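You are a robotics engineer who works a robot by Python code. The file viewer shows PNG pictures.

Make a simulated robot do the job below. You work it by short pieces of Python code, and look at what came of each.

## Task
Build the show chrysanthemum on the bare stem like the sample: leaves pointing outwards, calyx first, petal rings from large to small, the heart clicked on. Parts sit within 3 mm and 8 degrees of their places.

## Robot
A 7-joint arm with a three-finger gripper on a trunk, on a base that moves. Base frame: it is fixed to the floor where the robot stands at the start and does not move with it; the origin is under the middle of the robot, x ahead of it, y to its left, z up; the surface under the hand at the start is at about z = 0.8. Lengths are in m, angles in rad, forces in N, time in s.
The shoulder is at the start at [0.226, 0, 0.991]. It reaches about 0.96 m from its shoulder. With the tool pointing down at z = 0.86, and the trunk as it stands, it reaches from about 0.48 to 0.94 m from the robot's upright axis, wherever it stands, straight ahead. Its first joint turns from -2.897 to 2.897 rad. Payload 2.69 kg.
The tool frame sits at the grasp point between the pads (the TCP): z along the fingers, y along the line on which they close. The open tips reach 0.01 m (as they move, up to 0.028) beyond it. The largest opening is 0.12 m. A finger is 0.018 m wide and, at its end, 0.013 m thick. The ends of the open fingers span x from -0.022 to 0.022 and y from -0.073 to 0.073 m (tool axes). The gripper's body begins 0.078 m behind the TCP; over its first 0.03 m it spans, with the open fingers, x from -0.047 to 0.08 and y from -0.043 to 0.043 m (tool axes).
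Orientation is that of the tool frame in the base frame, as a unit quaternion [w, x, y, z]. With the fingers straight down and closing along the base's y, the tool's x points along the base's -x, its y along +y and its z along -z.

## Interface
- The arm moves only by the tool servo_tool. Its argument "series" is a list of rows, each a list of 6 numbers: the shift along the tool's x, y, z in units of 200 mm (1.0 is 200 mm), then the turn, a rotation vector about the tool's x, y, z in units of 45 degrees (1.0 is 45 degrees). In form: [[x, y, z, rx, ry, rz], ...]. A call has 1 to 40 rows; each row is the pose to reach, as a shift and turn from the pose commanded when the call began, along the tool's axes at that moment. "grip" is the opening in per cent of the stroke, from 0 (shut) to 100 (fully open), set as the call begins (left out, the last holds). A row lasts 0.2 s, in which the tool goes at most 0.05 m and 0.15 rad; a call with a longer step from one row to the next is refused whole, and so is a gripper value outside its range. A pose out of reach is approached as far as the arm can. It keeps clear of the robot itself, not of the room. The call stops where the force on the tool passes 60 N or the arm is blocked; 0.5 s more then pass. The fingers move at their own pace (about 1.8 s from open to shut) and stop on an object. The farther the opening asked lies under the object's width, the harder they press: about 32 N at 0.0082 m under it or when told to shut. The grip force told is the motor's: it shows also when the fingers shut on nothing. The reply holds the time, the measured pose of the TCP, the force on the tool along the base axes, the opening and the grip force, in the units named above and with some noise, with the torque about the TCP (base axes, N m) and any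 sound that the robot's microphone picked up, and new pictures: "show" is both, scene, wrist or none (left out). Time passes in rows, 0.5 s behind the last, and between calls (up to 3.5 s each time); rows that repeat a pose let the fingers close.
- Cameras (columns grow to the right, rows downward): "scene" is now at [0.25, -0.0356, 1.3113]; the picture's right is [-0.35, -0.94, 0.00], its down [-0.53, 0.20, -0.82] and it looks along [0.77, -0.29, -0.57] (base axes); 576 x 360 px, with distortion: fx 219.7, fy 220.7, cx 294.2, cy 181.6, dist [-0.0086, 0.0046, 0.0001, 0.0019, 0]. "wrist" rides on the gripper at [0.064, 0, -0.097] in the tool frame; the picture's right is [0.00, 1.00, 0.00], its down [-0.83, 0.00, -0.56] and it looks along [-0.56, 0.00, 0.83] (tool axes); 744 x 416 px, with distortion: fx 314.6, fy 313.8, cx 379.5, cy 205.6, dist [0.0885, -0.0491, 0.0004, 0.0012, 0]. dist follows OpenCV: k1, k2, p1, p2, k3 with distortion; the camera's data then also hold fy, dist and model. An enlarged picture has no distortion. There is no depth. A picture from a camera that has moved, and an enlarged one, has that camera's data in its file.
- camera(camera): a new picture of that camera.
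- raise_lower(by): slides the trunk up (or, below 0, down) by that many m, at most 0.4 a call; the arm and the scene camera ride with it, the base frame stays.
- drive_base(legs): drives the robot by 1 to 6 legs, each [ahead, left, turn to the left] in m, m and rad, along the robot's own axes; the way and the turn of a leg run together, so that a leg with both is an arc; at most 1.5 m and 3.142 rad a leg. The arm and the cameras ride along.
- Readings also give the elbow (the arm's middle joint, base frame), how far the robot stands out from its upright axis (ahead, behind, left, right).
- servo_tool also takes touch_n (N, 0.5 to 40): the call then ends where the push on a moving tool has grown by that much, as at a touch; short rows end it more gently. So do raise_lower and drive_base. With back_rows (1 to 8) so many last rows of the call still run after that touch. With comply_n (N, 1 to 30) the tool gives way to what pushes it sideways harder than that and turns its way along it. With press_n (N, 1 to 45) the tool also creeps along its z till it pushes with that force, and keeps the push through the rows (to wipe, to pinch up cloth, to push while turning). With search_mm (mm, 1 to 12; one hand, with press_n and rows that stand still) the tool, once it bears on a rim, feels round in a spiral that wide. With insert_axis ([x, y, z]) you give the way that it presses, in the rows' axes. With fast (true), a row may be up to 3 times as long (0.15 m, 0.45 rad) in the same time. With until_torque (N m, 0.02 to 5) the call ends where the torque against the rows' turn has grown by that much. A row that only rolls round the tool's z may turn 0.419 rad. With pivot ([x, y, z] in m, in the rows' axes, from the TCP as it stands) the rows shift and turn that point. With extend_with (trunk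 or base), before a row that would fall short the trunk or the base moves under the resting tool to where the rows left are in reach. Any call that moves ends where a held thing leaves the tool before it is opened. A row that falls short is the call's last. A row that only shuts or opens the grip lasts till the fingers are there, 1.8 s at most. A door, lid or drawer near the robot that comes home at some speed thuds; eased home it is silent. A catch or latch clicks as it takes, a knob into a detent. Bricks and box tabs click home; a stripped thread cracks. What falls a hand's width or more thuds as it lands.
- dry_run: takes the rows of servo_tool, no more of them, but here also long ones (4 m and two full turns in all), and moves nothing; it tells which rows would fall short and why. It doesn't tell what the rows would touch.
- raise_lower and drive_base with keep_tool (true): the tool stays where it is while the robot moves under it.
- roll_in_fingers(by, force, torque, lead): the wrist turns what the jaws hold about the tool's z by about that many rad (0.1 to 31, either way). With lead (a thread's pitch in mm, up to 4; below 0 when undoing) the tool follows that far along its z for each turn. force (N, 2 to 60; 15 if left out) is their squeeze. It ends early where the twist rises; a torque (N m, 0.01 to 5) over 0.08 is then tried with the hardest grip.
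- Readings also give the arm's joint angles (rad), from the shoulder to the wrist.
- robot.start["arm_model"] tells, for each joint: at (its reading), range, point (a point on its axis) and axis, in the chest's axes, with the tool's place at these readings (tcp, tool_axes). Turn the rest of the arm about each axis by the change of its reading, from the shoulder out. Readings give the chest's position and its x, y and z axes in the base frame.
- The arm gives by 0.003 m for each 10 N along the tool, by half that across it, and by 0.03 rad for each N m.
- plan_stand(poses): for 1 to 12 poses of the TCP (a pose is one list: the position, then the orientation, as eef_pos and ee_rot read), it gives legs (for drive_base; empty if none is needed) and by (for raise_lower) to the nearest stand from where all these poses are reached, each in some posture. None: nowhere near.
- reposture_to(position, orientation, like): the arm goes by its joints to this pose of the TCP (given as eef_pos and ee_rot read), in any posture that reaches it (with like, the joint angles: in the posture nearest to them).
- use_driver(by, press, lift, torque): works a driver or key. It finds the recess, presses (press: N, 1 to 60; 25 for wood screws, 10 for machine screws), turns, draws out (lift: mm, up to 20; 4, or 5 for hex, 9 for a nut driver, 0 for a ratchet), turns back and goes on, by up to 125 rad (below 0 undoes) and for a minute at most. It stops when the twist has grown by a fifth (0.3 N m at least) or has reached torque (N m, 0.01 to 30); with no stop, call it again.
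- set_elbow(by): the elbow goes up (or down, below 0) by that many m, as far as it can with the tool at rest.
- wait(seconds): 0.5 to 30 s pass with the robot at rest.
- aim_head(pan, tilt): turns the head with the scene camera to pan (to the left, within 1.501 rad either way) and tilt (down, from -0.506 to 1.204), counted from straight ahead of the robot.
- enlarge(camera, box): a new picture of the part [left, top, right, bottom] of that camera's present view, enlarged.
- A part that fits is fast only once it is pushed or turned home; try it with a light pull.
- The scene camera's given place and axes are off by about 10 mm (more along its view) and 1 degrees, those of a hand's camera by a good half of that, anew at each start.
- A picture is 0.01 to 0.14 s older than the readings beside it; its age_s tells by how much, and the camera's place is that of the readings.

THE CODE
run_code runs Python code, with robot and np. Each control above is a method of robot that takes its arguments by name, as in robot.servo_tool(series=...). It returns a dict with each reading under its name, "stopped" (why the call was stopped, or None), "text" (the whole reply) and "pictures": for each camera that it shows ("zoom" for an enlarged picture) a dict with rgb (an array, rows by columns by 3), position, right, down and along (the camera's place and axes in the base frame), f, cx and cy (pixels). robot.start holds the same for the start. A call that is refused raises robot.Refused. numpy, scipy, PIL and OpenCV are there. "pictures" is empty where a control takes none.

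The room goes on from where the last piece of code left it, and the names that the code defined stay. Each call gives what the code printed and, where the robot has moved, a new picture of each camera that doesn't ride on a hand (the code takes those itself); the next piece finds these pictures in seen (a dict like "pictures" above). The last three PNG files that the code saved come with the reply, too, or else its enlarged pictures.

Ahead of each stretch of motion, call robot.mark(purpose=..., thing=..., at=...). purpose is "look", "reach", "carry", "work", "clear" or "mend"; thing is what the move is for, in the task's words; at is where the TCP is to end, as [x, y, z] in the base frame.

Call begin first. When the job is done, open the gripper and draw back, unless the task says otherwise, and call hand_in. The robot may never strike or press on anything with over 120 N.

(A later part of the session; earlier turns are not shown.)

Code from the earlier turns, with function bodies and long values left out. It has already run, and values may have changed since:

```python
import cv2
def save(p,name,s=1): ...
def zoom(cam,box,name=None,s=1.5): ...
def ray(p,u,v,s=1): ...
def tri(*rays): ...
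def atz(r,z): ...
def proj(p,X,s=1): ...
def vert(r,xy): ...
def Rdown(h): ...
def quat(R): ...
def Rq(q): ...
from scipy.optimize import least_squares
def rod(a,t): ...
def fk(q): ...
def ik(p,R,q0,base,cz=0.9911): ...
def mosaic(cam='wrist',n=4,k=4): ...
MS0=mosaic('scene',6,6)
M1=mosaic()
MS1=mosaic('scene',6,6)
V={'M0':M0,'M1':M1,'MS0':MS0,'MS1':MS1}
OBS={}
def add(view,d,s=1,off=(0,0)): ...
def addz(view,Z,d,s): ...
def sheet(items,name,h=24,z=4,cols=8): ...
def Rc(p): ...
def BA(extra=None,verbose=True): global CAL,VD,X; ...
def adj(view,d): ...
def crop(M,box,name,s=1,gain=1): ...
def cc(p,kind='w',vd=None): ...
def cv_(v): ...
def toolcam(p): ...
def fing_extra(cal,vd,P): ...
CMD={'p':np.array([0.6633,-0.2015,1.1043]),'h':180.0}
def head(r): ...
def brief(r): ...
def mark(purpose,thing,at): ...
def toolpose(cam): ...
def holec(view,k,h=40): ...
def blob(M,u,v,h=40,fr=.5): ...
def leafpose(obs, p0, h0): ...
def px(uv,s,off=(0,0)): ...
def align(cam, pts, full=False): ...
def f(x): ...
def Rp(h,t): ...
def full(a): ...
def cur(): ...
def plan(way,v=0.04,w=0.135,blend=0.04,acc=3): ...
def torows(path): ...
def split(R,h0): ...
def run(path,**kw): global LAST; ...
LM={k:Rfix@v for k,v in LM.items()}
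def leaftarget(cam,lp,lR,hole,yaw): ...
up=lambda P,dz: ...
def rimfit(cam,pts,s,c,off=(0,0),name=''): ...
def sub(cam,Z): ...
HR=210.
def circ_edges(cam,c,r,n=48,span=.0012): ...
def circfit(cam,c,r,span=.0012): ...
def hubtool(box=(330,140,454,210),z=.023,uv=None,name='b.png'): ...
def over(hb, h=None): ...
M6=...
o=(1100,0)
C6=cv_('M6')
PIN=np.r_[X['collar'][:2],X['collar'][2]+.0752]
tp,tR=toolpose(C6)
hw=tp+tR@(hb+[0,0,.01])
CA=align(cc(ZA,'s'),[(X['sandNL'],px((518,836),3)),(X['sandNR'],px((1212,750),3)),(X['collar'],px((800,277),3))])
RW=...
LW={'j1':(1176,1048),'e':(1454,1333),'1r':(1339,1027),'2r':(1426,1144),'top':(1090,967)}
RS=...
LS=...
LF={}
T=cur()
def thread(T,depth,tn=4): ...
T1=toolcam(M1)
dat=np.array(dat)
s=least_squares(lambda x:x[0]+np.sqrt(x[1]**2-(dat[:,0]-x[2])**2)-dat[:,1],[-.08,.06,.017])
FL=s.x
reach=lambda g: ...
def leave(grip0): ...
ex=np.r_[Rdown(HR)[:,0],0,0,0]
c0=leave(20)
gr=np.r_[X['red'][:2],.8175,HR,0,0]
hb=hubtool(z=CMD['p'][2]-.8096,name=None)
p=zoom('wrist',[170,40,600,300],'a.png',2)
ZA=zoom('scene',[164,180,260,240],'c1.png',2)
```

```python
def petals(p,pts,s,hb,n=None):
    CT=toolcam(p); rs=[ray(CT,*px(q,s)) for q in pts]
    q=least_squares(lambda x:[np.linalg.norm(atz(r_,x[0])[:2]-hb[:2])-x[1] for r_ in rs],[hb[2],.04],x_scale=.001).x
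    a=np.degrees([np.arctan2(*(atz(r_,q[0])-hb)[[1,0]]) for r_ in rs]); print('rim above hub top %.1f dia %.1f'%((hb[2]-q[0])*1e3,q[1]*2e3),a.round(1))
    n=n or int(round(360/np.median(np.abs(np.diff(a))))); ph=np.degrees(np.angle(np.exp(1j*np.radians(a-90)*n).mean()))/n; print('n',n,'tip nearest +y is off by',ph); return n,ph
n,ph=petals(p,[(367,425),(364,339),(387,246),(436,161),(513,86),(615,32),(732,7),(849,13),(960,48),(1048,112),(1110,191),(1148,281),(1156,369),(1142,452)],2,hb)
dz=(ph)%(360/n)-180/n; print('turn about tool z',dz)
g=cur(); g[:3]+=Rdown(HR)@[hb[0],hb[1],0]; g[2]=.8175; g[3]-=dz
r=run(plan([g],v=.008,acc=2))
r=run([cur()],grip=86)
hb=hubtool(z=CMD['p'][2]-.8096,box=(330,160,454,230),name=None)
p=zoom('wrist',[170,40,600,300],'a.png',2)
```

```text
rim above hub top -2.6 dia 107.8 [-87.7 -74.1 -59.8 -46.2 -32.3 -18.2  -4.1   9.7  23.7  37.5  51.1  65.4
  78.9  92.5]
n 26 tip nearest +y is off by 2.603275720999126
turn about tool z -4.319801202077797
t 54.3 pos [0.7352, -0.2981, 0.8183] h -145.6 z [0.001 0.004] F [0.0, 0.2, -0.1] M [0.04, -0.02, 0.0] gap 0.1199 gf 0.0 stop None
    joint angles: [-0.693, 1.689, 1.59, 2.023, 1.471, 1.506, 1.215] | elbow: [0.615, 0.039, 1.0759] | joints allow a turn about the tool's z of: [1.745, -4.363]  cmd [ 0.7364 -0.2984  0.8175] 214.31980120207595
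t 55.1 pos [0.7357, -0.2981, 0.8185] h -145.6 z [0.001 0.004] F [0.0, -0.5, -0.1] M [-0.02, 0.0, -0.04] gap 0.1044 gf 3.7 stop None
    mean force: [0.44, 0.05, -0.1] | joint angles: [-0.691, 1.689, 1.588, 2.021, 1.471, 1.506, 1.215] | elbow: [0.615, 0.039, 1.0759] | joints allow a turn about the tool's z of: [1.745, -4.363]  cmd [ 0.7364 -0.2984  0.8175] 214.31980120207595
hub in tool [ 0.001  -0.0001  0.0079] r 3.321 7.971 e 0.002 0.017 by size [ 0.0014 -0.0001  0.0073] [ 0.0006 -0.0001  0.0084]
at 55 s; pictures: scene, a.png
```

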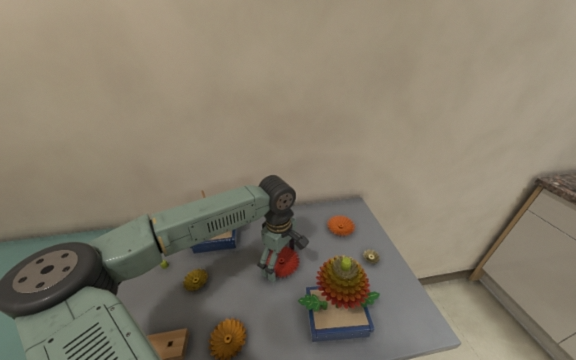

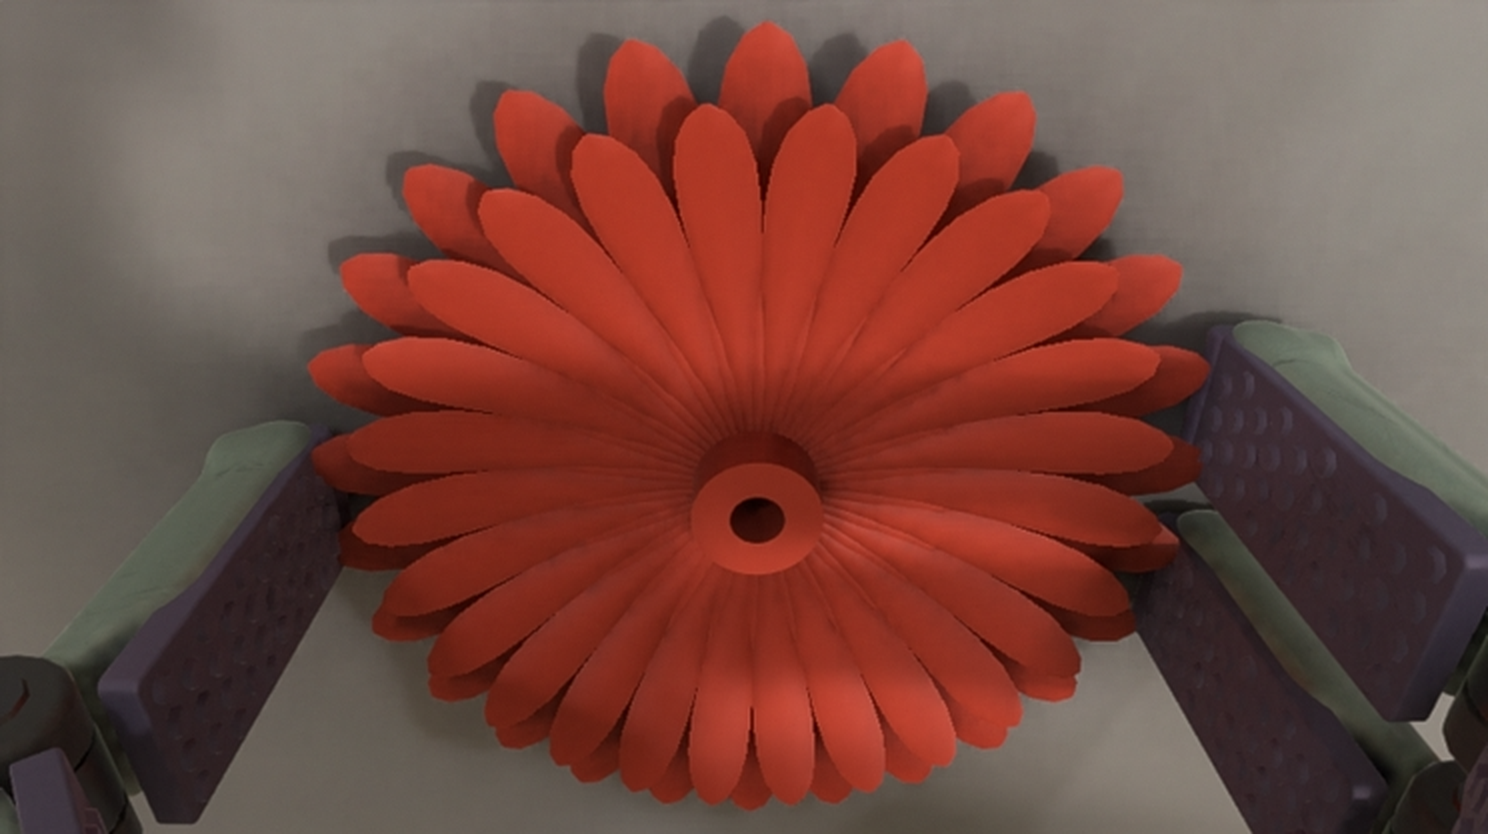

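```python
r=run([cur()],grip=83.4)
zt=CMD['p'][2]-.8096+.0004
hb=hubtool(z=zt,box=(330,160,454,230),name=None)
OFF=np.array([.0003,-.0005,.0007,0,0,0])   # true minus commanded, over the pin
H=CMD['h']; T=over(hb,H)-OFF; c0=cur()
mark('carry','red petal ring',up(T,-.065))
def carry(T,mid,h0=.006,lift=.04):
    c0=cur(); way=[up(c0,lift)]+mid+[up(T,.022),up(T,h0)]
    path=plan(way,v=[.01,.03]+[.04]*len(mid)+[.015,.006],blend=.03); d=robot.dry_run(series=torows(path))['text']
    near=np.linalg.norm(path[:,:2]-PIN[:2],axis=1)<.085; print(len(path),d,'lowest over pin tip',(path[near,2]-T[2]).round(3))
    assert d.startswith('every') and (path[near,2]-T[2]).min()>.003
    return run(path)
r=carry(T,[(0.775,-0.255,0.97,H),(0.84,-0.19,T[2]+.025,H)])
hb=hubtool(z=zt,box=(330,160,454,230),name=None)
M7=mosaic(); save(M7,'m.png',.5)
ZA=zoom('scene',[160,160,256,220],'c1.png',2.5)
```

```text
t 55.7 pos [0.7357, -0.2981, 0.8187] h -145.6 z [0.001 0.004] F [0.1, -0.1, 0.0] M [-0.01, -0.01, 0.03] gap 0.1044 gf 13.8 stop None
    mean force: [0.2, -0.03, 0.27] | joint angles: [-0.691, 1.689, 1.588, 2.021, 1.471, 1.506, 1.215] | elbow: [0.615, 0.039, 1.0759] | joints allow a turn about the tool's z of: [1.745, -4.363]  cmd [ 0.7364 -0.2984  0.8175] 214.31980120207595
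hub in tool [ 0.0008 -0.0001  0.0083] r 3.326 7.985 e 0.004 0.018 by size [ 0.0014 -0.0001  0.0075] [ 0.0006 -0.0001  0.0086]
16 every row is in reach lowest over pin tip [0.024 0.023 0.022 0.013 0.008 0.006]
t 59.3 pos [0.8995, -0.1271, 1.0226] h -145.7 z [-0.003  0.001] F [0.5, 0.6, -0.7] M [0.02, -0.01, -0.03] gap 0.1044 gf 13.9 stop None
    joint angles: [-0.717, 1.88, 1.365, 1.251, 1.332, 1.857, 1.943] | elbow: [0.5976, 0.0394, 1.1455] | joints allow a turn about the tool's z of: [1.047, -5.061]  cmd [ 0.8988 -0.1265  1.0222] 214.31980120207592
hub in tool [ 0.0008 -0.0001  0.0083] r 3.331 7.984 e 0.004 0.018 by size [ 0.0014 -0.0001  0.0073] [ 0.0006 -0.0001  0.0086]
at 59 s; pictures: scene, m.png, c1.png
```

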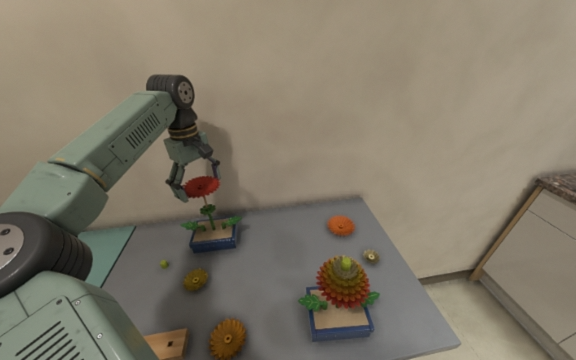

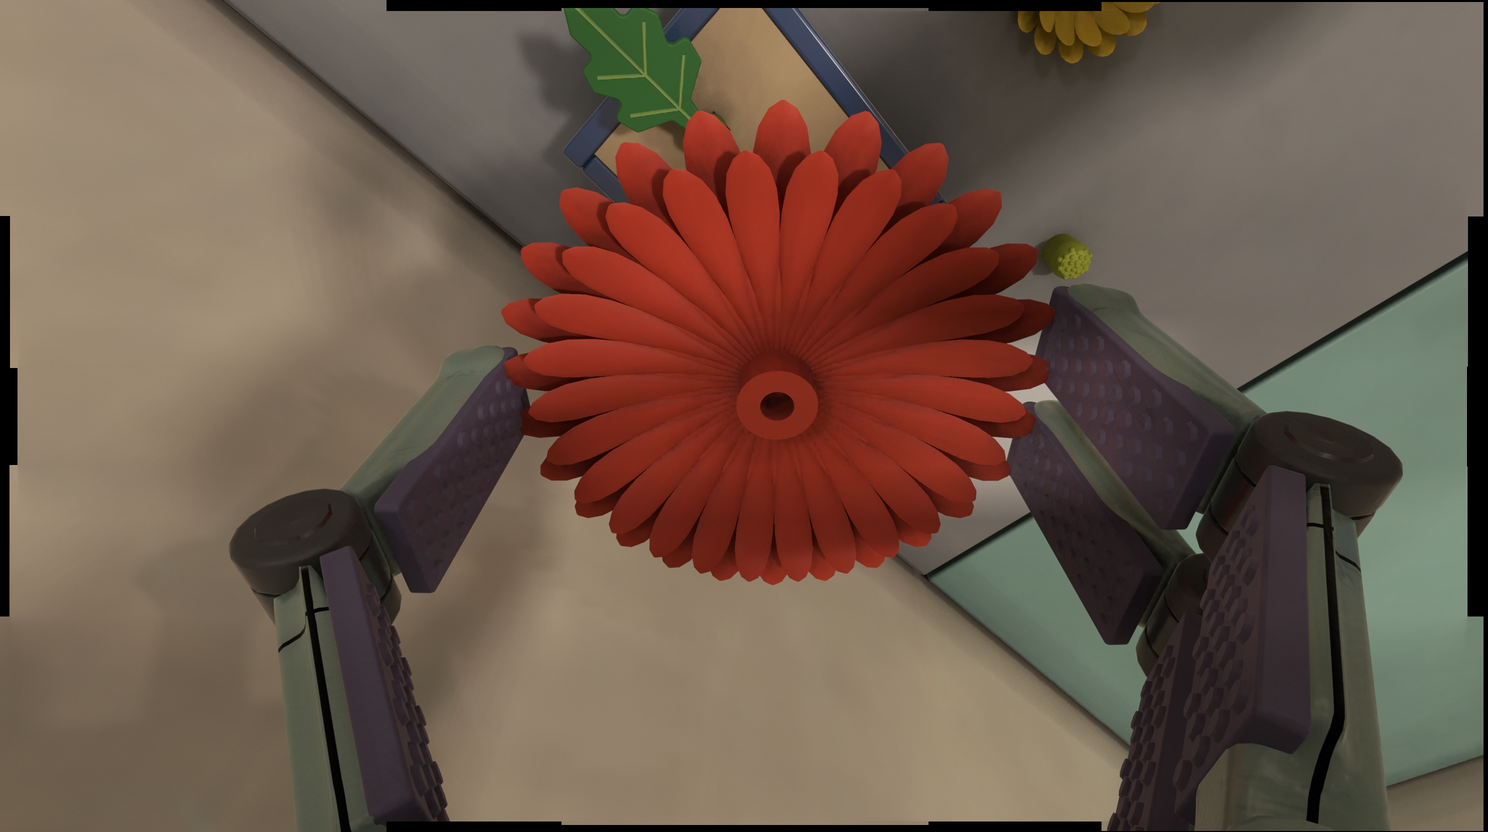

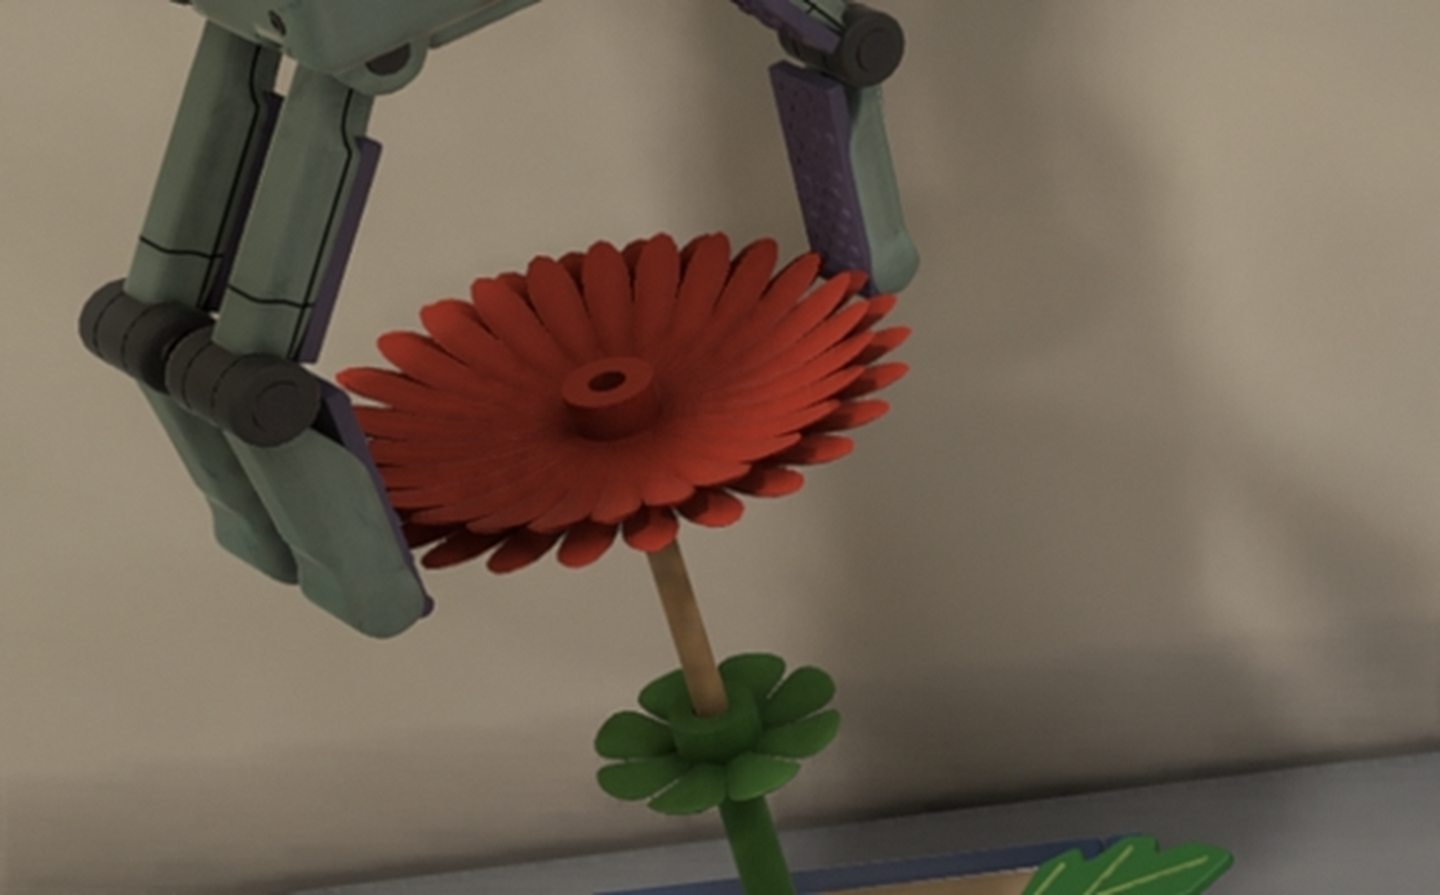

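```python
LMK={}
for nm,w_ in(('R',RW),('L',LW)):
    for k,uv in w_.items(): LMK[nm+k]=atz(ray(C6,*px(uv,2,(1100,0))),(LF[nm][0]+LF[nm][1]@LM[k])[2])
del LMK['Lj1']
for k in('sandFR','sandNL','heart'): LMK[k]=atz(ray(C6,*OBS[('M6',k)]),X[k][2])
def locate(M,ref=None,marks=None,h=18,sr=22):
    ref=ref or C6; c=cc(M); pts=[]; used=[]
    gr=lambda a:cv2.GaussianBlur(a,(0,0),1).astype(np.float32)
    A=gr(ref['rgb']); B=gr(M['rgb'])
    for k,P in (marks or LMK).items():
        uv=proj(c,P); u0,v0=int(uv[0]),int(uv[1])
        if not(h+sr+20<v0<B.shape[0]-h-sr-20 and h+sr<u0<B.shape[1]-h-sr): continue
        sq=[P+[a,b,0] for a,b in((.005,.005),(-.005,.005),(-.005,-.005),(.005,-.005))]
        Hm=cv2.getPerspectiveTransform(np.float32([proj(ref,q) for q in sq]),np.float32([proj(c,q)-uv+h for q in sq]))
        t=cv2.warpPerspective(A,Hm,(2*h+1,2*h+1)); S=cv2.matchTemplate(B[v0-h-sr:v0+h+sr+1,u0-h-sr:u0+h+sr+1],t,cv2.TM_CCOEFF_NORMED)
        j,i=np.unravel_index(S.argmax(),S.shape)
        if S.max()<.88 or min(i,j)==0 or max(i,j)==2*sr: continue
        sp=lambda a,b,c_:.5*(a-c_)/(a-2*b+c_)
        pts.append((P,np.array([u0-sr+i+sp(*S[j,i-1:i+2]),v0-sr+j+sp(*S[j-1:j+2,i])]))); used.append((k,round(float(S.max()),2)))
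    print(used); return align(c,pts)
def huboff(M,hb,ZA=None):
    C=locate(M); tp,tR=toolpose(C); hw=tp+tR@(hb+[0,0,.01]); print('hub underside - pin tip (mm)',((hw-PIN)*1e3).round(1),'tool z',tR[:2,2],'true-cmd',((tp-CMD['p'])*1e3).round(1))
    if ZA is not None:
        CA=cc(ZA,'s'); top=tp+tR@hb; print('scene: hub top expected at',proj(CA,top,2.5),'pin axis',proj(CA,np.r_[PIN[:2],top[2]],2.5),proj(CA,np.r_[PIN[:2],.9335],2.5))
    return hw
hw=huboff(M7,hb,ZA)
```

```text
[('Rj1', 0.99), ('Rj2', 0.99), ('R1l', 0.99), ('R1r', 0.98), ('R2r', 0.99), ('sandFR', 0.99), ('heart', 0.94)]
align [ 0.0005 -0.0001 -0.0002 -0.0002  0.0011 -0.0009] [ 0.2  0.1  0.1 -0.2 -0.   0.3 -0.1 -0.  -0.2  0.   0.  -0.3  0.  -0. ]
hub underside - pin tip (mm) [0.3 0.4 4.9] tool z [-0.002   0.0012] true-cmd [ 0.6 -0.2 -0.4]
scene: hub top expected at [607.5162 380.6658] pin axis [609.497  381.1806] [712.1468 710.5483]
at 59 s; pictures: none, as the robot has not moved
```

```python
T=cur(); T[:3]-=hw-PIN
r=thread(T,.0656)
GW=zoom('wrist',[200,40,580,370],'b.png',1.5)
ZA=zoom('scene',[160,170,256,230],'c1.png',2)
```

```text
!! commanded pose re-read
t 63.5 pos [0.8979, -0.1277, 0.9551] h -145.7 z [-0.004 -0.001] F [0.4, -1.5, 0.3] M [-0.01, -0.02, 0.05] gap 0.1044 gf 13.5 stop stopped in row 17: the force on the tool changed by as much as was asked; the commanded pose now lies on the row's line, as far along as the tool got
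    joint angles: [-0.757, 1.789, 1.419, 1.363, 1.384, 1.761, 1.902] | elbow: [0.5966, 0.0548, 1.1146] | joints allow a turn about the tool's z of: [1.047, -5.061] | stopped in row 17: the force on the tool changed by as much as was asked; the commanded pose now lies on the row's line, as far along as the tool got  cmd [ 0.8986 -0.1268  0.9551] 214.31980120207592
at 64 s; pictures: scene, b.png, c1.png
```

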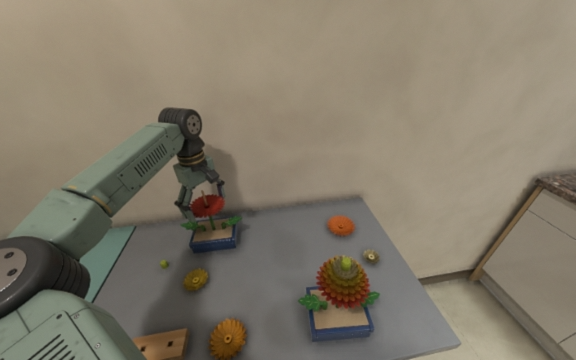

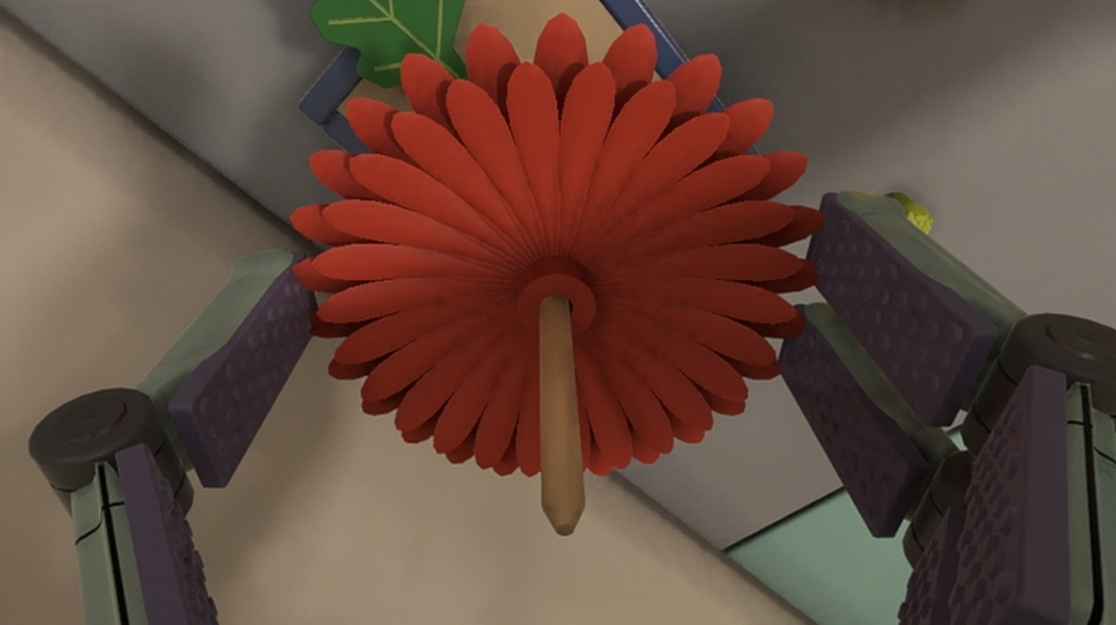

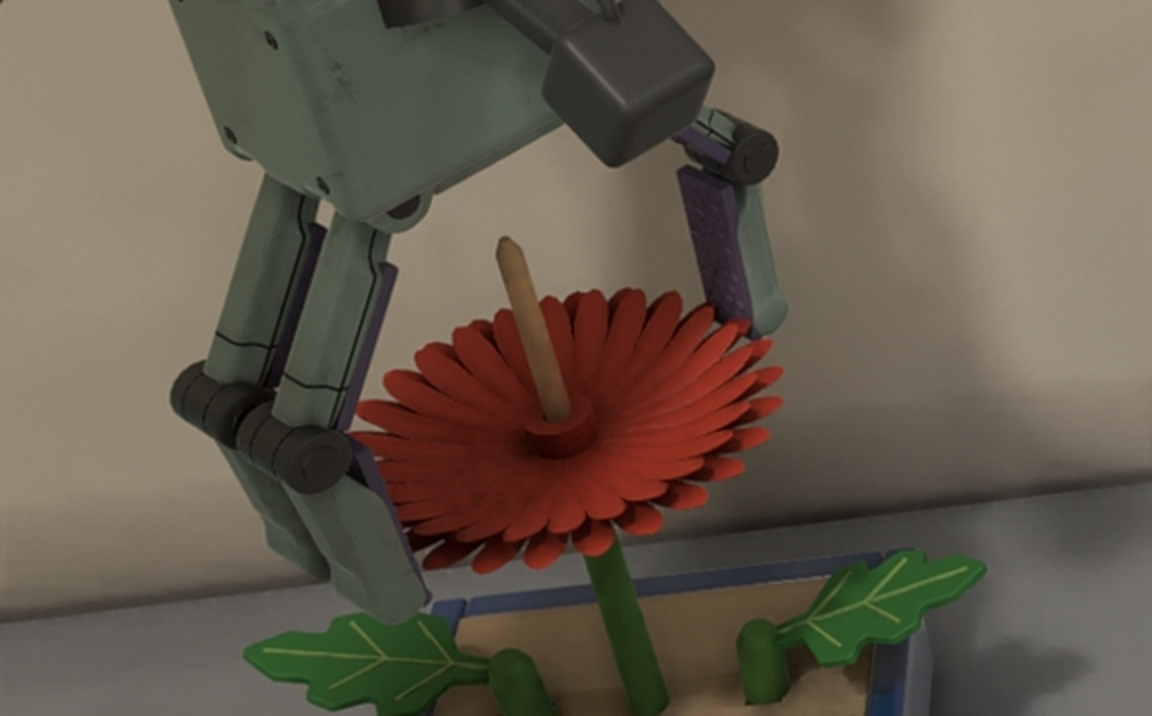

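```python
CA=align(cc(ZA,'s'),[(PIN,px((505,239),2)),(LMK['Rj2'],px((868,602),2)),(LF['L'][0]+LF['L'][1]@LM['j2'],px((382,657),2))])
print('hub top',vert(ray(CA,558,416,2),PIN[:2]))
M8=mosaic(); C=locate(M8); print(toolpose(C)[0], toolpose(C)[0]+toolpose(C)[1]@hb, 'T',T)
crop(MS1,(1860,1500,2260,1880),'c1.png',3,1.4); crop(MS0,(2130,1130,2470,1430),'c2.png',3,1.4)
```

```text
align [ 0.0029  0.0008 -0.0011 -0.0005  0.0009  0.0002] [ 0.1 -0.7 -1.7  0.1  1.5  0.6]
hub top [ 0.8984 -0.127   0.9447]
[('Rj2', 0.98), ('R1l', 0.98), ('R1r', 0.95), ('R2l', 0.99), ('R2r', 0.99), ('sandFR', 0.96)]
align [-0.0004  0.0012  0.0013 -0.0006  0.0009 -0.0021] [ 0.5  0.  -0.1  0.3 -0.2  0.3 -0.  -0.5  0.   0.2 -0.1 -0.4]
[ 0.8991 -0.1267  0.9542] [ 0.8985 -0.1273  0.9459] T [  0.8986  -0.1268   1.0173 214.3198  -0.       0.    ]
at 64 s; pictures: c1.png, c2.png
```

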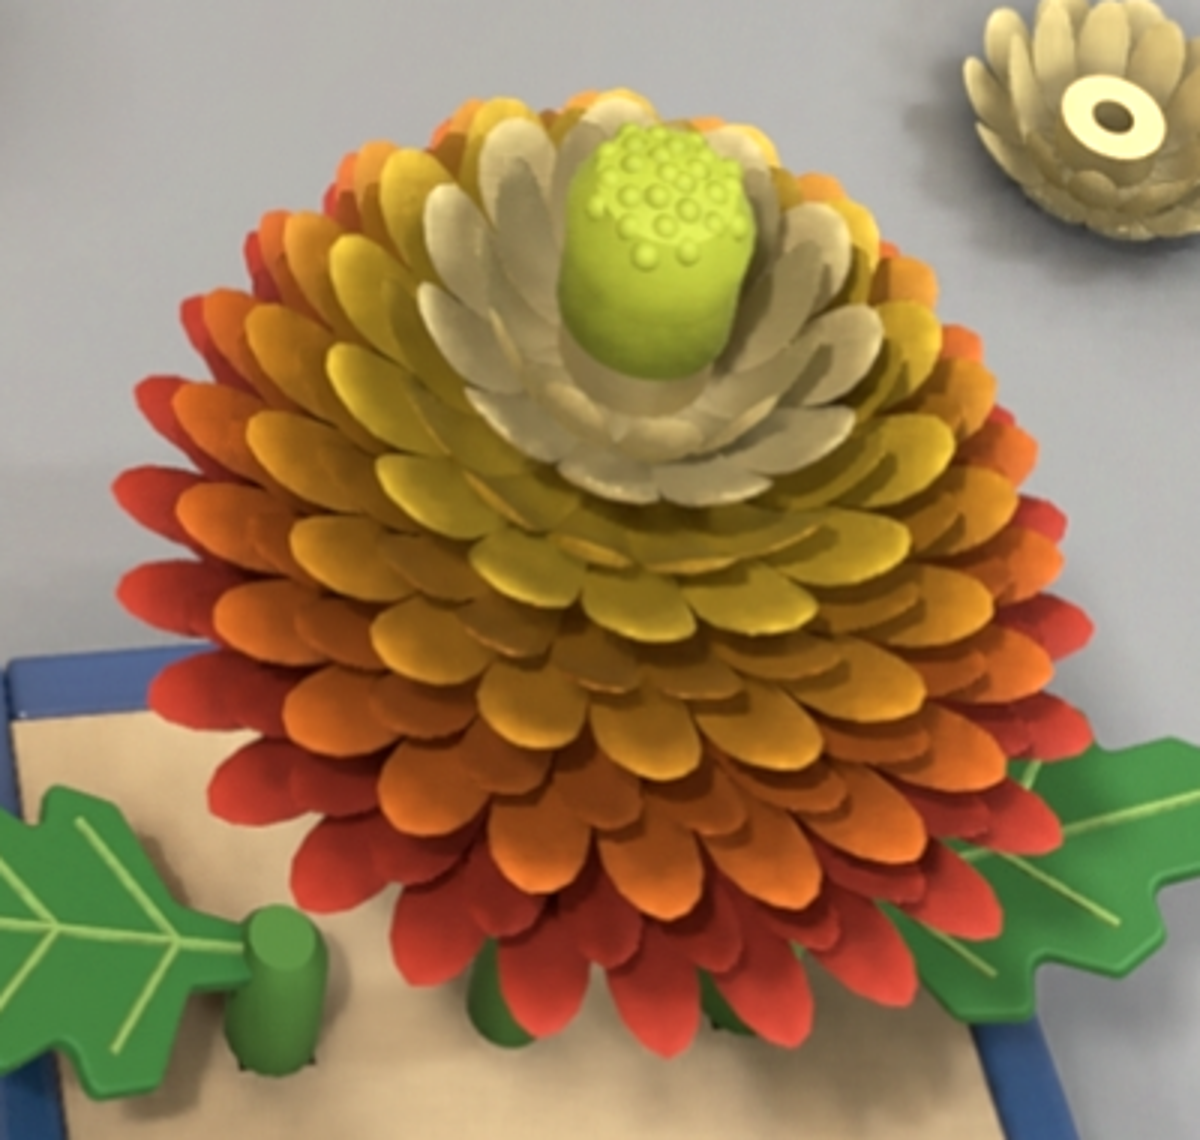

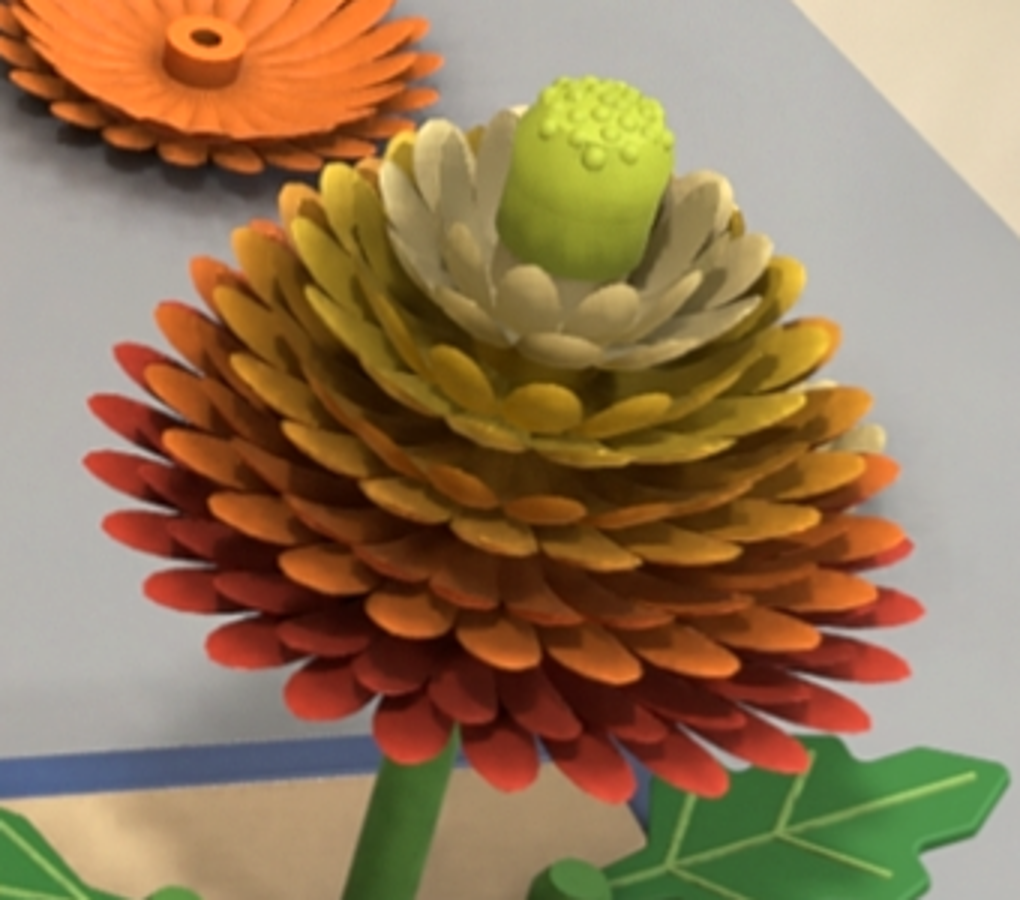

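```python
c1,c0_=cv_('MS1'),cv_('MS0'); o1,o0=(1860,1500),(2130,1130)
rs=[ray(c1,*px(p,3,o1)) for p in[(137,381),(111,487),(117,595),(149,699),(210,806),(300,903),(412,982),(538,1036),(667,1057),(795,1046),(908,1003),(998,935),(1060,843),(1091,742),(1094,631)]]+[ray(c0_,*px(p,3,o0)) for p in[(113,346),(87,401),(82,460),(102,523),(143,592),(207,655),(290,712),(395,762),(513,791),(627,802),(724,793),(808,770),(871,726),(911,672),(924,612)]]
s=least_squares(lambda x:[np.linalg.norm(atz(r_,x[2])[:2]-x[:2])-x[3] for r_ in rs],[.55,-.37,.94,.054],x_scale=.001); print('sample red rim',s.x,np.std(s.fun)); SC=s.x[:3]
print('heart top',tri(ray(c1,*px((673,180),3,o1)),ray(c0_,*px((607,108),3,o0))))
print(rimfit(c1,[(420,283),(465,389),(560,463),(772,484),(855,412),(879,315),(835,205),(437,184)],3,SC,o1,'sample cream'))
print(rimfit(cv_('M1'),[(262,108),(122,182),(87,328),(165,520),(330,710),(555,835),(735,843),(842,755),(467,146)],4,X['cream'],(160,100),'cream'))
```

```text
sample red rim [ 0.5503 -0.3737  0.943   0.054 ] 0.00014513455717843002
heart top (array([ 0.5503, -0.3741,  1.01  ]), [0.2, 0.2])
sample cream rim z rel hub top 49.2, dia 47.6 rms 0.17
[0.9922 0.0238]
cream rim z rel hub top 2.5, dia 47.3 rms 0.17
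[0.812  0.0237]
at 64 s; pictures: none, as the robot has not moved
```

```python
petals(p,[(362,357),(410,270),(485,193),(587,134),(707,103),(836,103),(950,137),(1045,197),(1115,275),(1160,360)],2,hb)
HH=.011
def over(hb,h): return np.r_[PIN-Rdown(h)@(hb+[0,0,HH]),h,0,0]
def huboff(M,hb,ZA=None):
    C=locate(M); tp,tR=toolpose(C); hw=tp+tR@(hb+[0,0,HH]); print('hub underside - pin tip (mm)',((hw-PIN)*1e3).round(1),'tool z',tR[:2,2],'true-cmd',((tp-CMD['p'])*1e3).round(1))
    if ZA is not None:
        CA=cc(ZA,'s'); top=tp+tR@hb; print('scene: hub top expected at',proj(CA,top,2),'pin axis',proj(CA,np.r_[PIN[:2],top[2]],2),'leaf j2',proj(CA,LMK['Rj2'],2))
    return hw
mark('clear','red petal ring',up(cur(),.03)); c0=cur(); run([c0],grip=97)
go=np.r_[X['orange'][:2],.8255,210,0,0]; mark('reach','orange petal ring',go)
path=plan([up(c0,.033),(0.872,-0.195,0.995,213),up(go,.08)+[.01,.03,0,0,0,0],up(go,.04),up(go,.018)],v=[.012,.02,.04,.04,.02,.01],blend=.035)
d=robot.dry_run(series=torows(path))['text']; print(d); assert d.startswith('every')
r=run(path)
hb=hubtool(z=CMD['p'][2]-.8096,name=None)
p=zoom('wrist',[170,40,600,300],'a.png',2)
```

```text
rim above hub top 1.9 dia 95.6 [-62.6 -48.5 -34.6 -20.6  -6.5   7.9  21.5  35.3  49.3  63.3]
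n 26 tip nearest +y is off by 0.447433908417474
t 64.0 pos [0.8983, -0.1257, 0.9543] h -145.6 z [-0.002 -0.001] F [-0.2, 0.7, -0.6] M [0.02, -0.01, 0.01] gap 0.1162 gf 0.1 stop None
    mean force: [0.31, -0.39, 0.15] | joint angles: [-0.761, 1.789, 1.419, 1.367, 1.384, 1.761, 1.902] | elbow: [0.593, 0.0574, 1.1143] | joints allow a turn about the tool's z of: [1.047, -5.061]  cmd [ 0.8986 -0.1268  0.9551] 214.31980120207592
every row is in reach
t 67.9 pos [0.7928, -0.5327, 0.8429] h -149.7 z [-0.002  0.001] F [0.9, 0.2, -0.1] M [0.04, 0.0, 0.0] gap 0.1162 gf 0.1 stop None
    joint angles: [-0.016, 1.696, 1.607, 1.353, 1.438, 1.562, 1.281] | elbow: [0.6752, -0.1949, 1.0747] | joints allow a turn about the tool's z of: [1.571, -4.363]  cmd [ 0.7943 -0.5318  0.8435] 210.00000000000648
hub in tool [-0.0003  0.0003  0.0339] r 3.367 8.084 e 0.001 0.017 by size [0.0011 0.0002 0.0313] [0.0003 0.0003 0.0327]
at 68 s; pictures: scene, a.png
```

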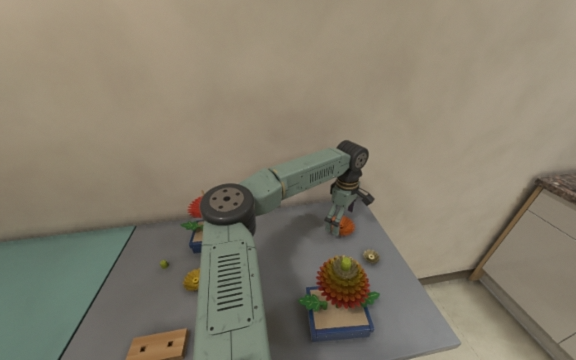

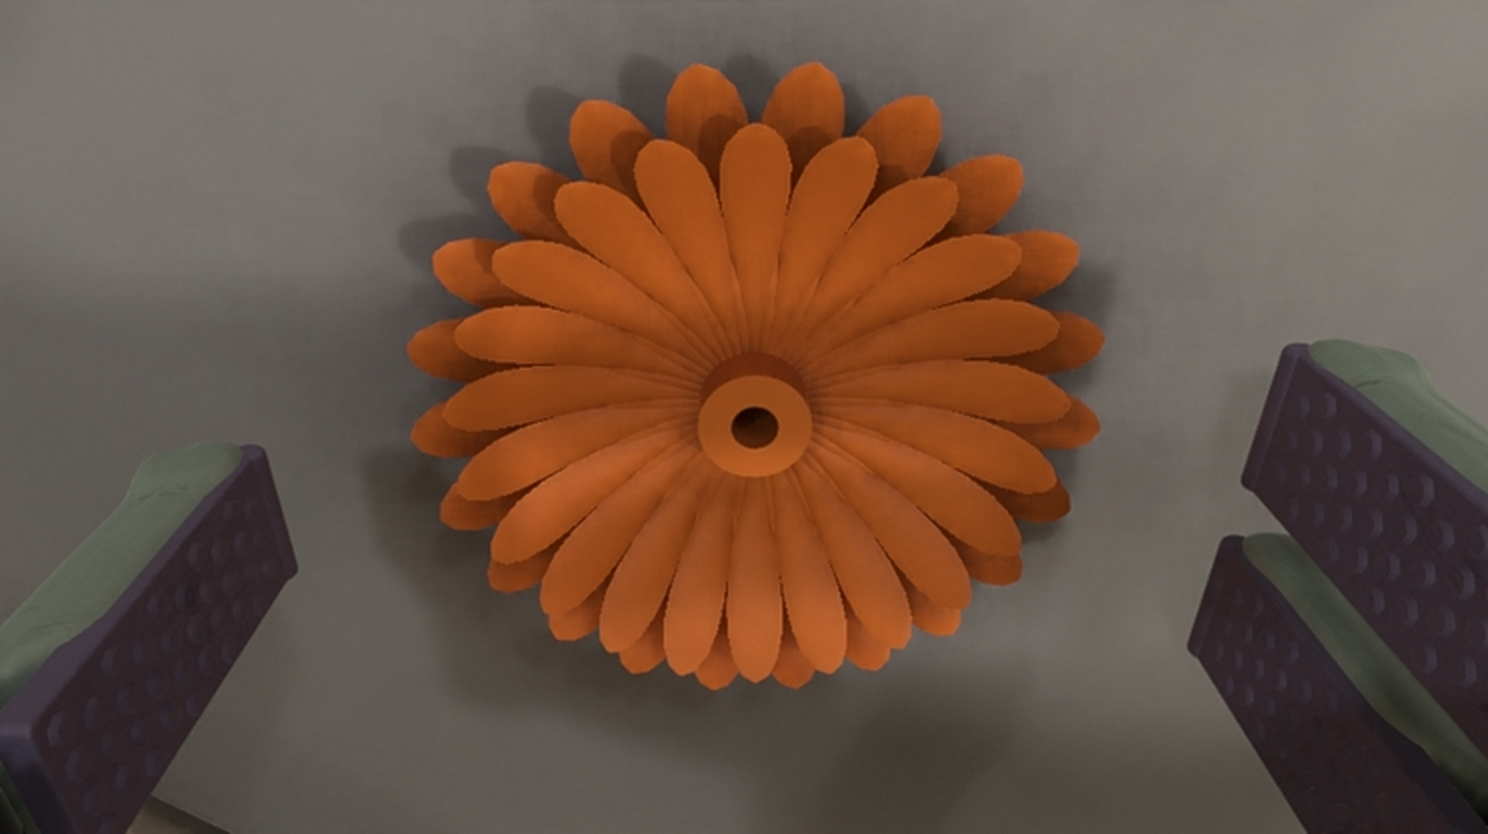

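```python
def hubtool(box=(330,140,454,210),z=.023,name=None):
    G=zoom('wrist',list(box),name,1.5); CT=toolcam(G); c=np.array([0,0.0005,z])
    c,r1,e1=circfit(CT,c,.0033,.0025); c,r1,e1=circfit(CT,c,.0033); c2,r2,e2=circfit(CT,c,.008,.0008)
    o_=CT['position']; a=o_+(c-o_)*.00333/r1; b=o_+(c-o_)*.00799/r2
    print('hub in tool',c,'r %.3f %.3f e %.3f %.3f'%(r1*1e3,r2*1e3,e1,e2),'by size',a,b); assert e1<.04; return (a+b)/2
hb=hubtool(z=CMD['p'][2]-.8096)
petals(p,[(410,436),(406,347),(434,255),(492,171),(583,101),(700,63),(820,62),(931,97),(1018,162),(1078,247),(1104,341),(1100,426)],2,hb)
petals(p,[(455,327),(495,255),(565,187),(657,140),(757,123),(864,137),(950,182),(1019,247),(1059,324)],2,hb)
g=cur(); g[:3]+=Rdown(g[3])@(hb-[0,0,.0137]); print(g)
r=run(plan([g],v=.008,acc=2),grip=88)
r=run([cur()],grip=74)
hb=hubtool(z=.0137,box=(330,160,454,230))
p=zoom('wrist',[170,40,600,300],'a.png',1.5)
```

```text
hub in tool [-0.0003  0.0003  0.0339] r 3.366 8.083 e 0.001 0.018 by size [0.0004 0.0003 0.0325] [0.0005 0.0003 0.0324]
rim above hub top 1.4 dia 95.8 [-90.5 -74.4 -58.1 -42.1 -25.3  -8.3   8.   24.2  40.3  56.8  73.5  88.9]
n 22 tip nearest +y is off by -0.587982389226712
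rim above hub top 6.1 dia 83.6 [-65.2 -49.9 -33.1 -16.5  -0.7  16.1  31.9  48.4  64.7]
n 22 tip nearest +y is off by 7.706232172625165
[  0.7937  -0.5318   0.8247 210.      -0.      -0.    ]
t 69.2 pos [0.7934, -0.5311, 0.8238] h -149.8 z [-0.001 -0.002] F [-1.0, 0.3, 0.1] M [-0.01, -0.03, -0.02] gap 0.1055 gf 0.1 stop None
    joint angles: [-0.017, 1.672, 1.627, 1.36, 1.459, 1.536, 1.278] | elbow: [0.6732, -0.1898, 1.065] | joints allow a turn about the tool's z of: [1.571, -4.363]  cmd [ 0.7937 -0.5318  0.8247] 210.00000000000648
t 70.2 pos [0.7934, -0.5311, 0.8239] h -149.8 z [ 0.001 -0.004] F [-0.1, 0.0, 0.6] M [0.01, 0.01, 0.01] gap 0.0939 gf 15.2 stop None
    mean force: [0.36, 0.08, 0.02] | joint angles: [-0.017, 1.672, 1.627, 1.361, 1.459, 1.536, 1.278] | elbow: [0.6732, -0.1898, 1.065] | joints allow a turn about the tool's z of: [1.571, -4.363]  cmd [ 0.7937 -0.5318  0.8247] 210.00000000000648
hub in tool [0.001  0.0005 0.0137] r 3.337 8.003 e 0.001 0.015 by size [0.0011 0.0005 0.0135] [0.0011 0.0005 0.0135]
at 70 s; pictures: scene, a.png
```

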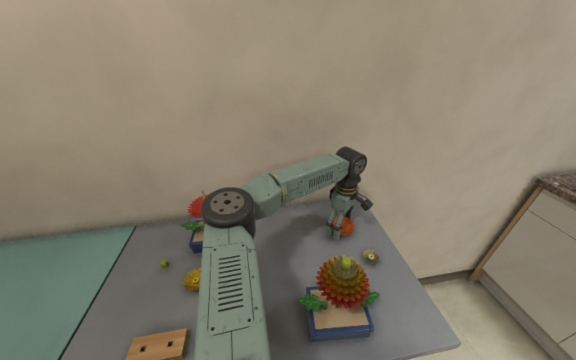

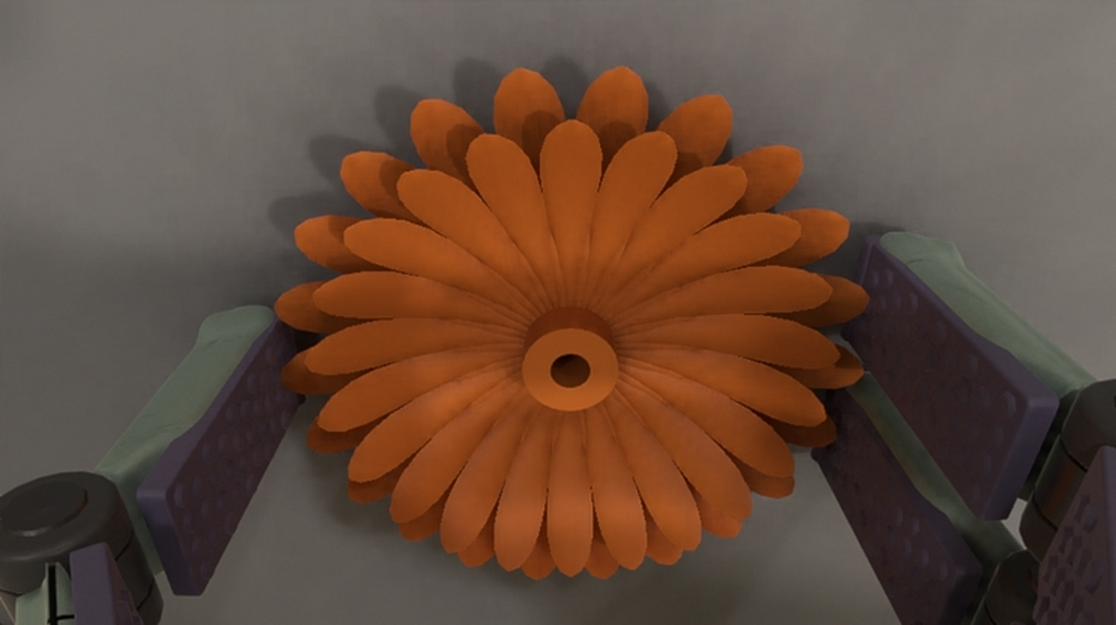

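```python
OFF=np.array([.0005,-.0003,.0002,0,0,0])
H=CMD['h']; T=over(hb,H)-OFF
mark('carry','orange petal ring',up(T,-.0532))
r=carry(T,[(0.83,-0.39,0.98,H),(0.872,-0.23,T[2]+.028,H)])
hb=hubtool(z=hb[2],box=(330,160,454,230))
M=mosaic(); save(M,'m.png',.4)
ZA=zoom('scene',[160,170,256,230],'c1.png',2)
hw=huboff(M,hb,ZA)
```

```text
20 every row is in reach lowest over pin tip [0.027 0.025 0.024 0.022 0.013 0.008 0.006]
t 74.6 pos [0.8989, -0.1275, 1.0281] h -149.8 z [ 0.001 -0.004] F [-0.9, -0.4, -1.9] M [0.02, 0.01, -0.02] gap 0.0939 gf 15.0 stop None
    joint angles: [-0.714, 1.878, 1.349, 1.241, 1.339, 1.871, 2.019] | elbow: [0.5975, 0.0349, 1.148] | joints allow a turn about the tool's z of: [0.873, -5.061]  cmd [ 0.8992 -0.1271  1.0289] 210.0000000000064
hub in tool [0.0011 0.0005 0.0135] r 3.331 7.989 e 0.003 0.015 by size [0.0011 0.0005 0.0135] [0.0011 0.0005 0.0135]
[('Rj2', 0.99), ('R1l', 0.97), ('R2l', 0.99), ('R2r', 0.99), ('heart', 0.97)]
align [-0.      0.0004 -0.0001 -0.     -0.0006 -0.0022] [ 0.  -0.1 -0.   0.1  0.3 -0.1 -0.2  0.  -0.   0. ]
hub underside - pin tip (mm) [-0.5  1.5  4.2] tool z [ 0.0004 -0.0005] true-cmd [-0.   1.2 -1.6]
scene: hub top expected at [480.3918 187.7978] pin axis [487.3311 185.2103] leaf j2 [862.1593 601.3855]
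at 75 s; pictures: scene, m.png, c1.png
```

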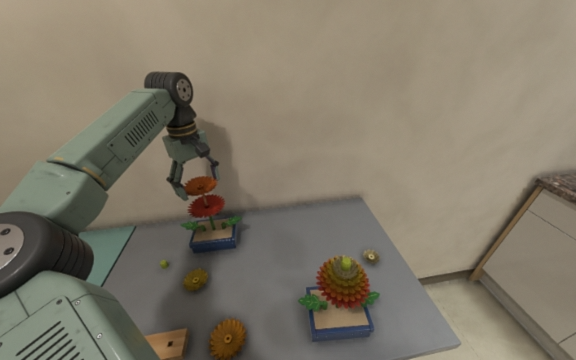

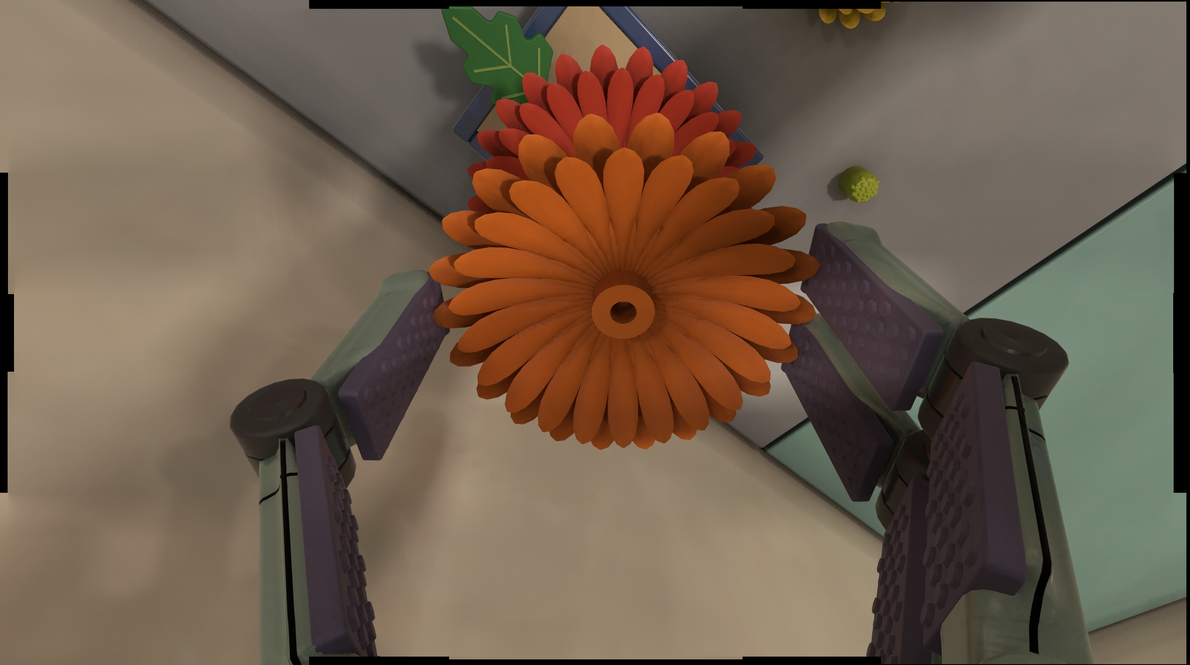

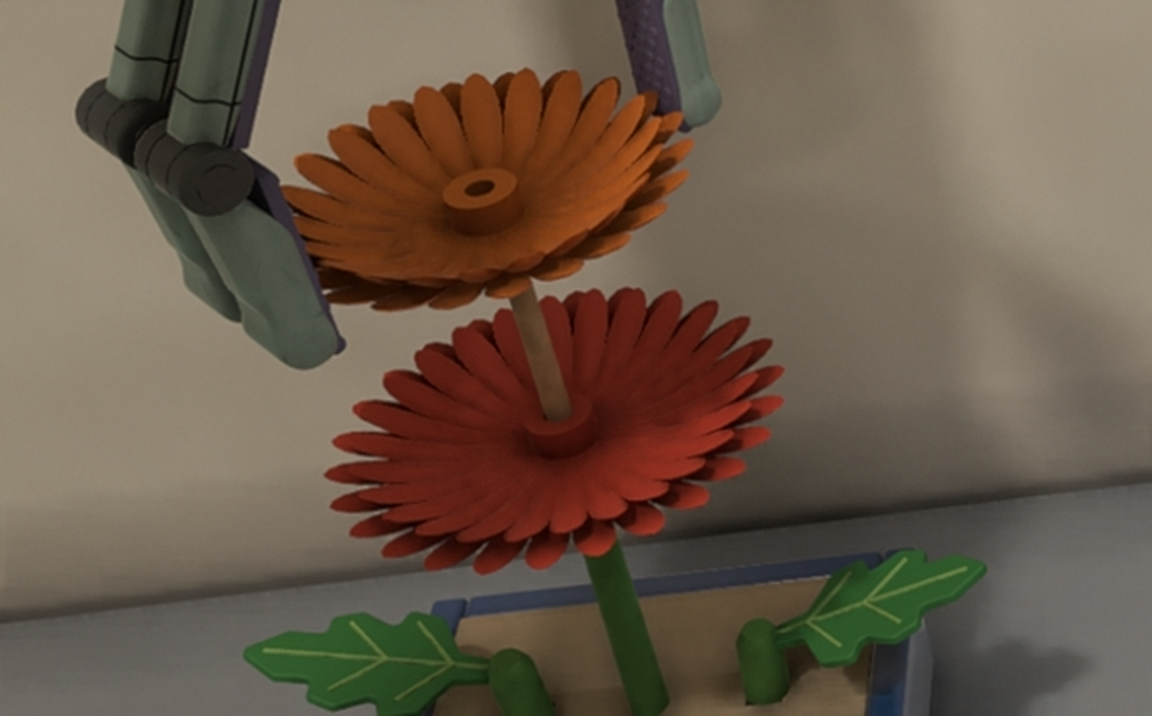

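```python
T=cur(); T[:3]-=hw-PIN
r=thread(T,.0528)
GW=zoom('wrist',[200,40,580,370],'b.png',1.5)
ZA=zoom('scene',[160,170,256,230],'c1.png',2)
M=mosaic(); C=locate(M); tp,tR=toolpose(C); print('hub top',tp+tR@hb)
```

```text
t 78.0 pos [0.8997, -0.128, 0.9706] h -149.8 z [ 0.001 -0.004] F [-1.0, 0.4, 0.2] M [0.01, 0.05, 0.02] gap 0.0939 gf 15.4 stop None
    joint angles: [-0.745, 1.801, 1.395, 1.337, 1.382, 1.791, 1.981] | elbow: [0.595, 0.0499, 1.1206] | joints allow a turn about the tool's z of: [0.873, -5.061]  cmd [ 0.8997 -0.1286  0.9719] 210.0000000000064
[('Rj2', 0.99), ('Re', 0.99), ('R1l', 0.99), ('R1r', 0.94), ('R2l', 0.99), ('R2r', 0.99), ('sandFR', 0.95), ('heart', 0.94)]
align [ 0.0015  0.0009  0.0008 -0.0016 -0.0002 -0.    ] [ 0.   0.1  0.3 -0.  -0.1  0.3 -0.3  0.7  0.1 -0.8 -0.2  0.2  0.1 -0.4
 -0.  -0.1]
hub top [ 0.8989 -0.1279  0.9564]
at 78 s; pictures: scene, b.png, c1.png
```

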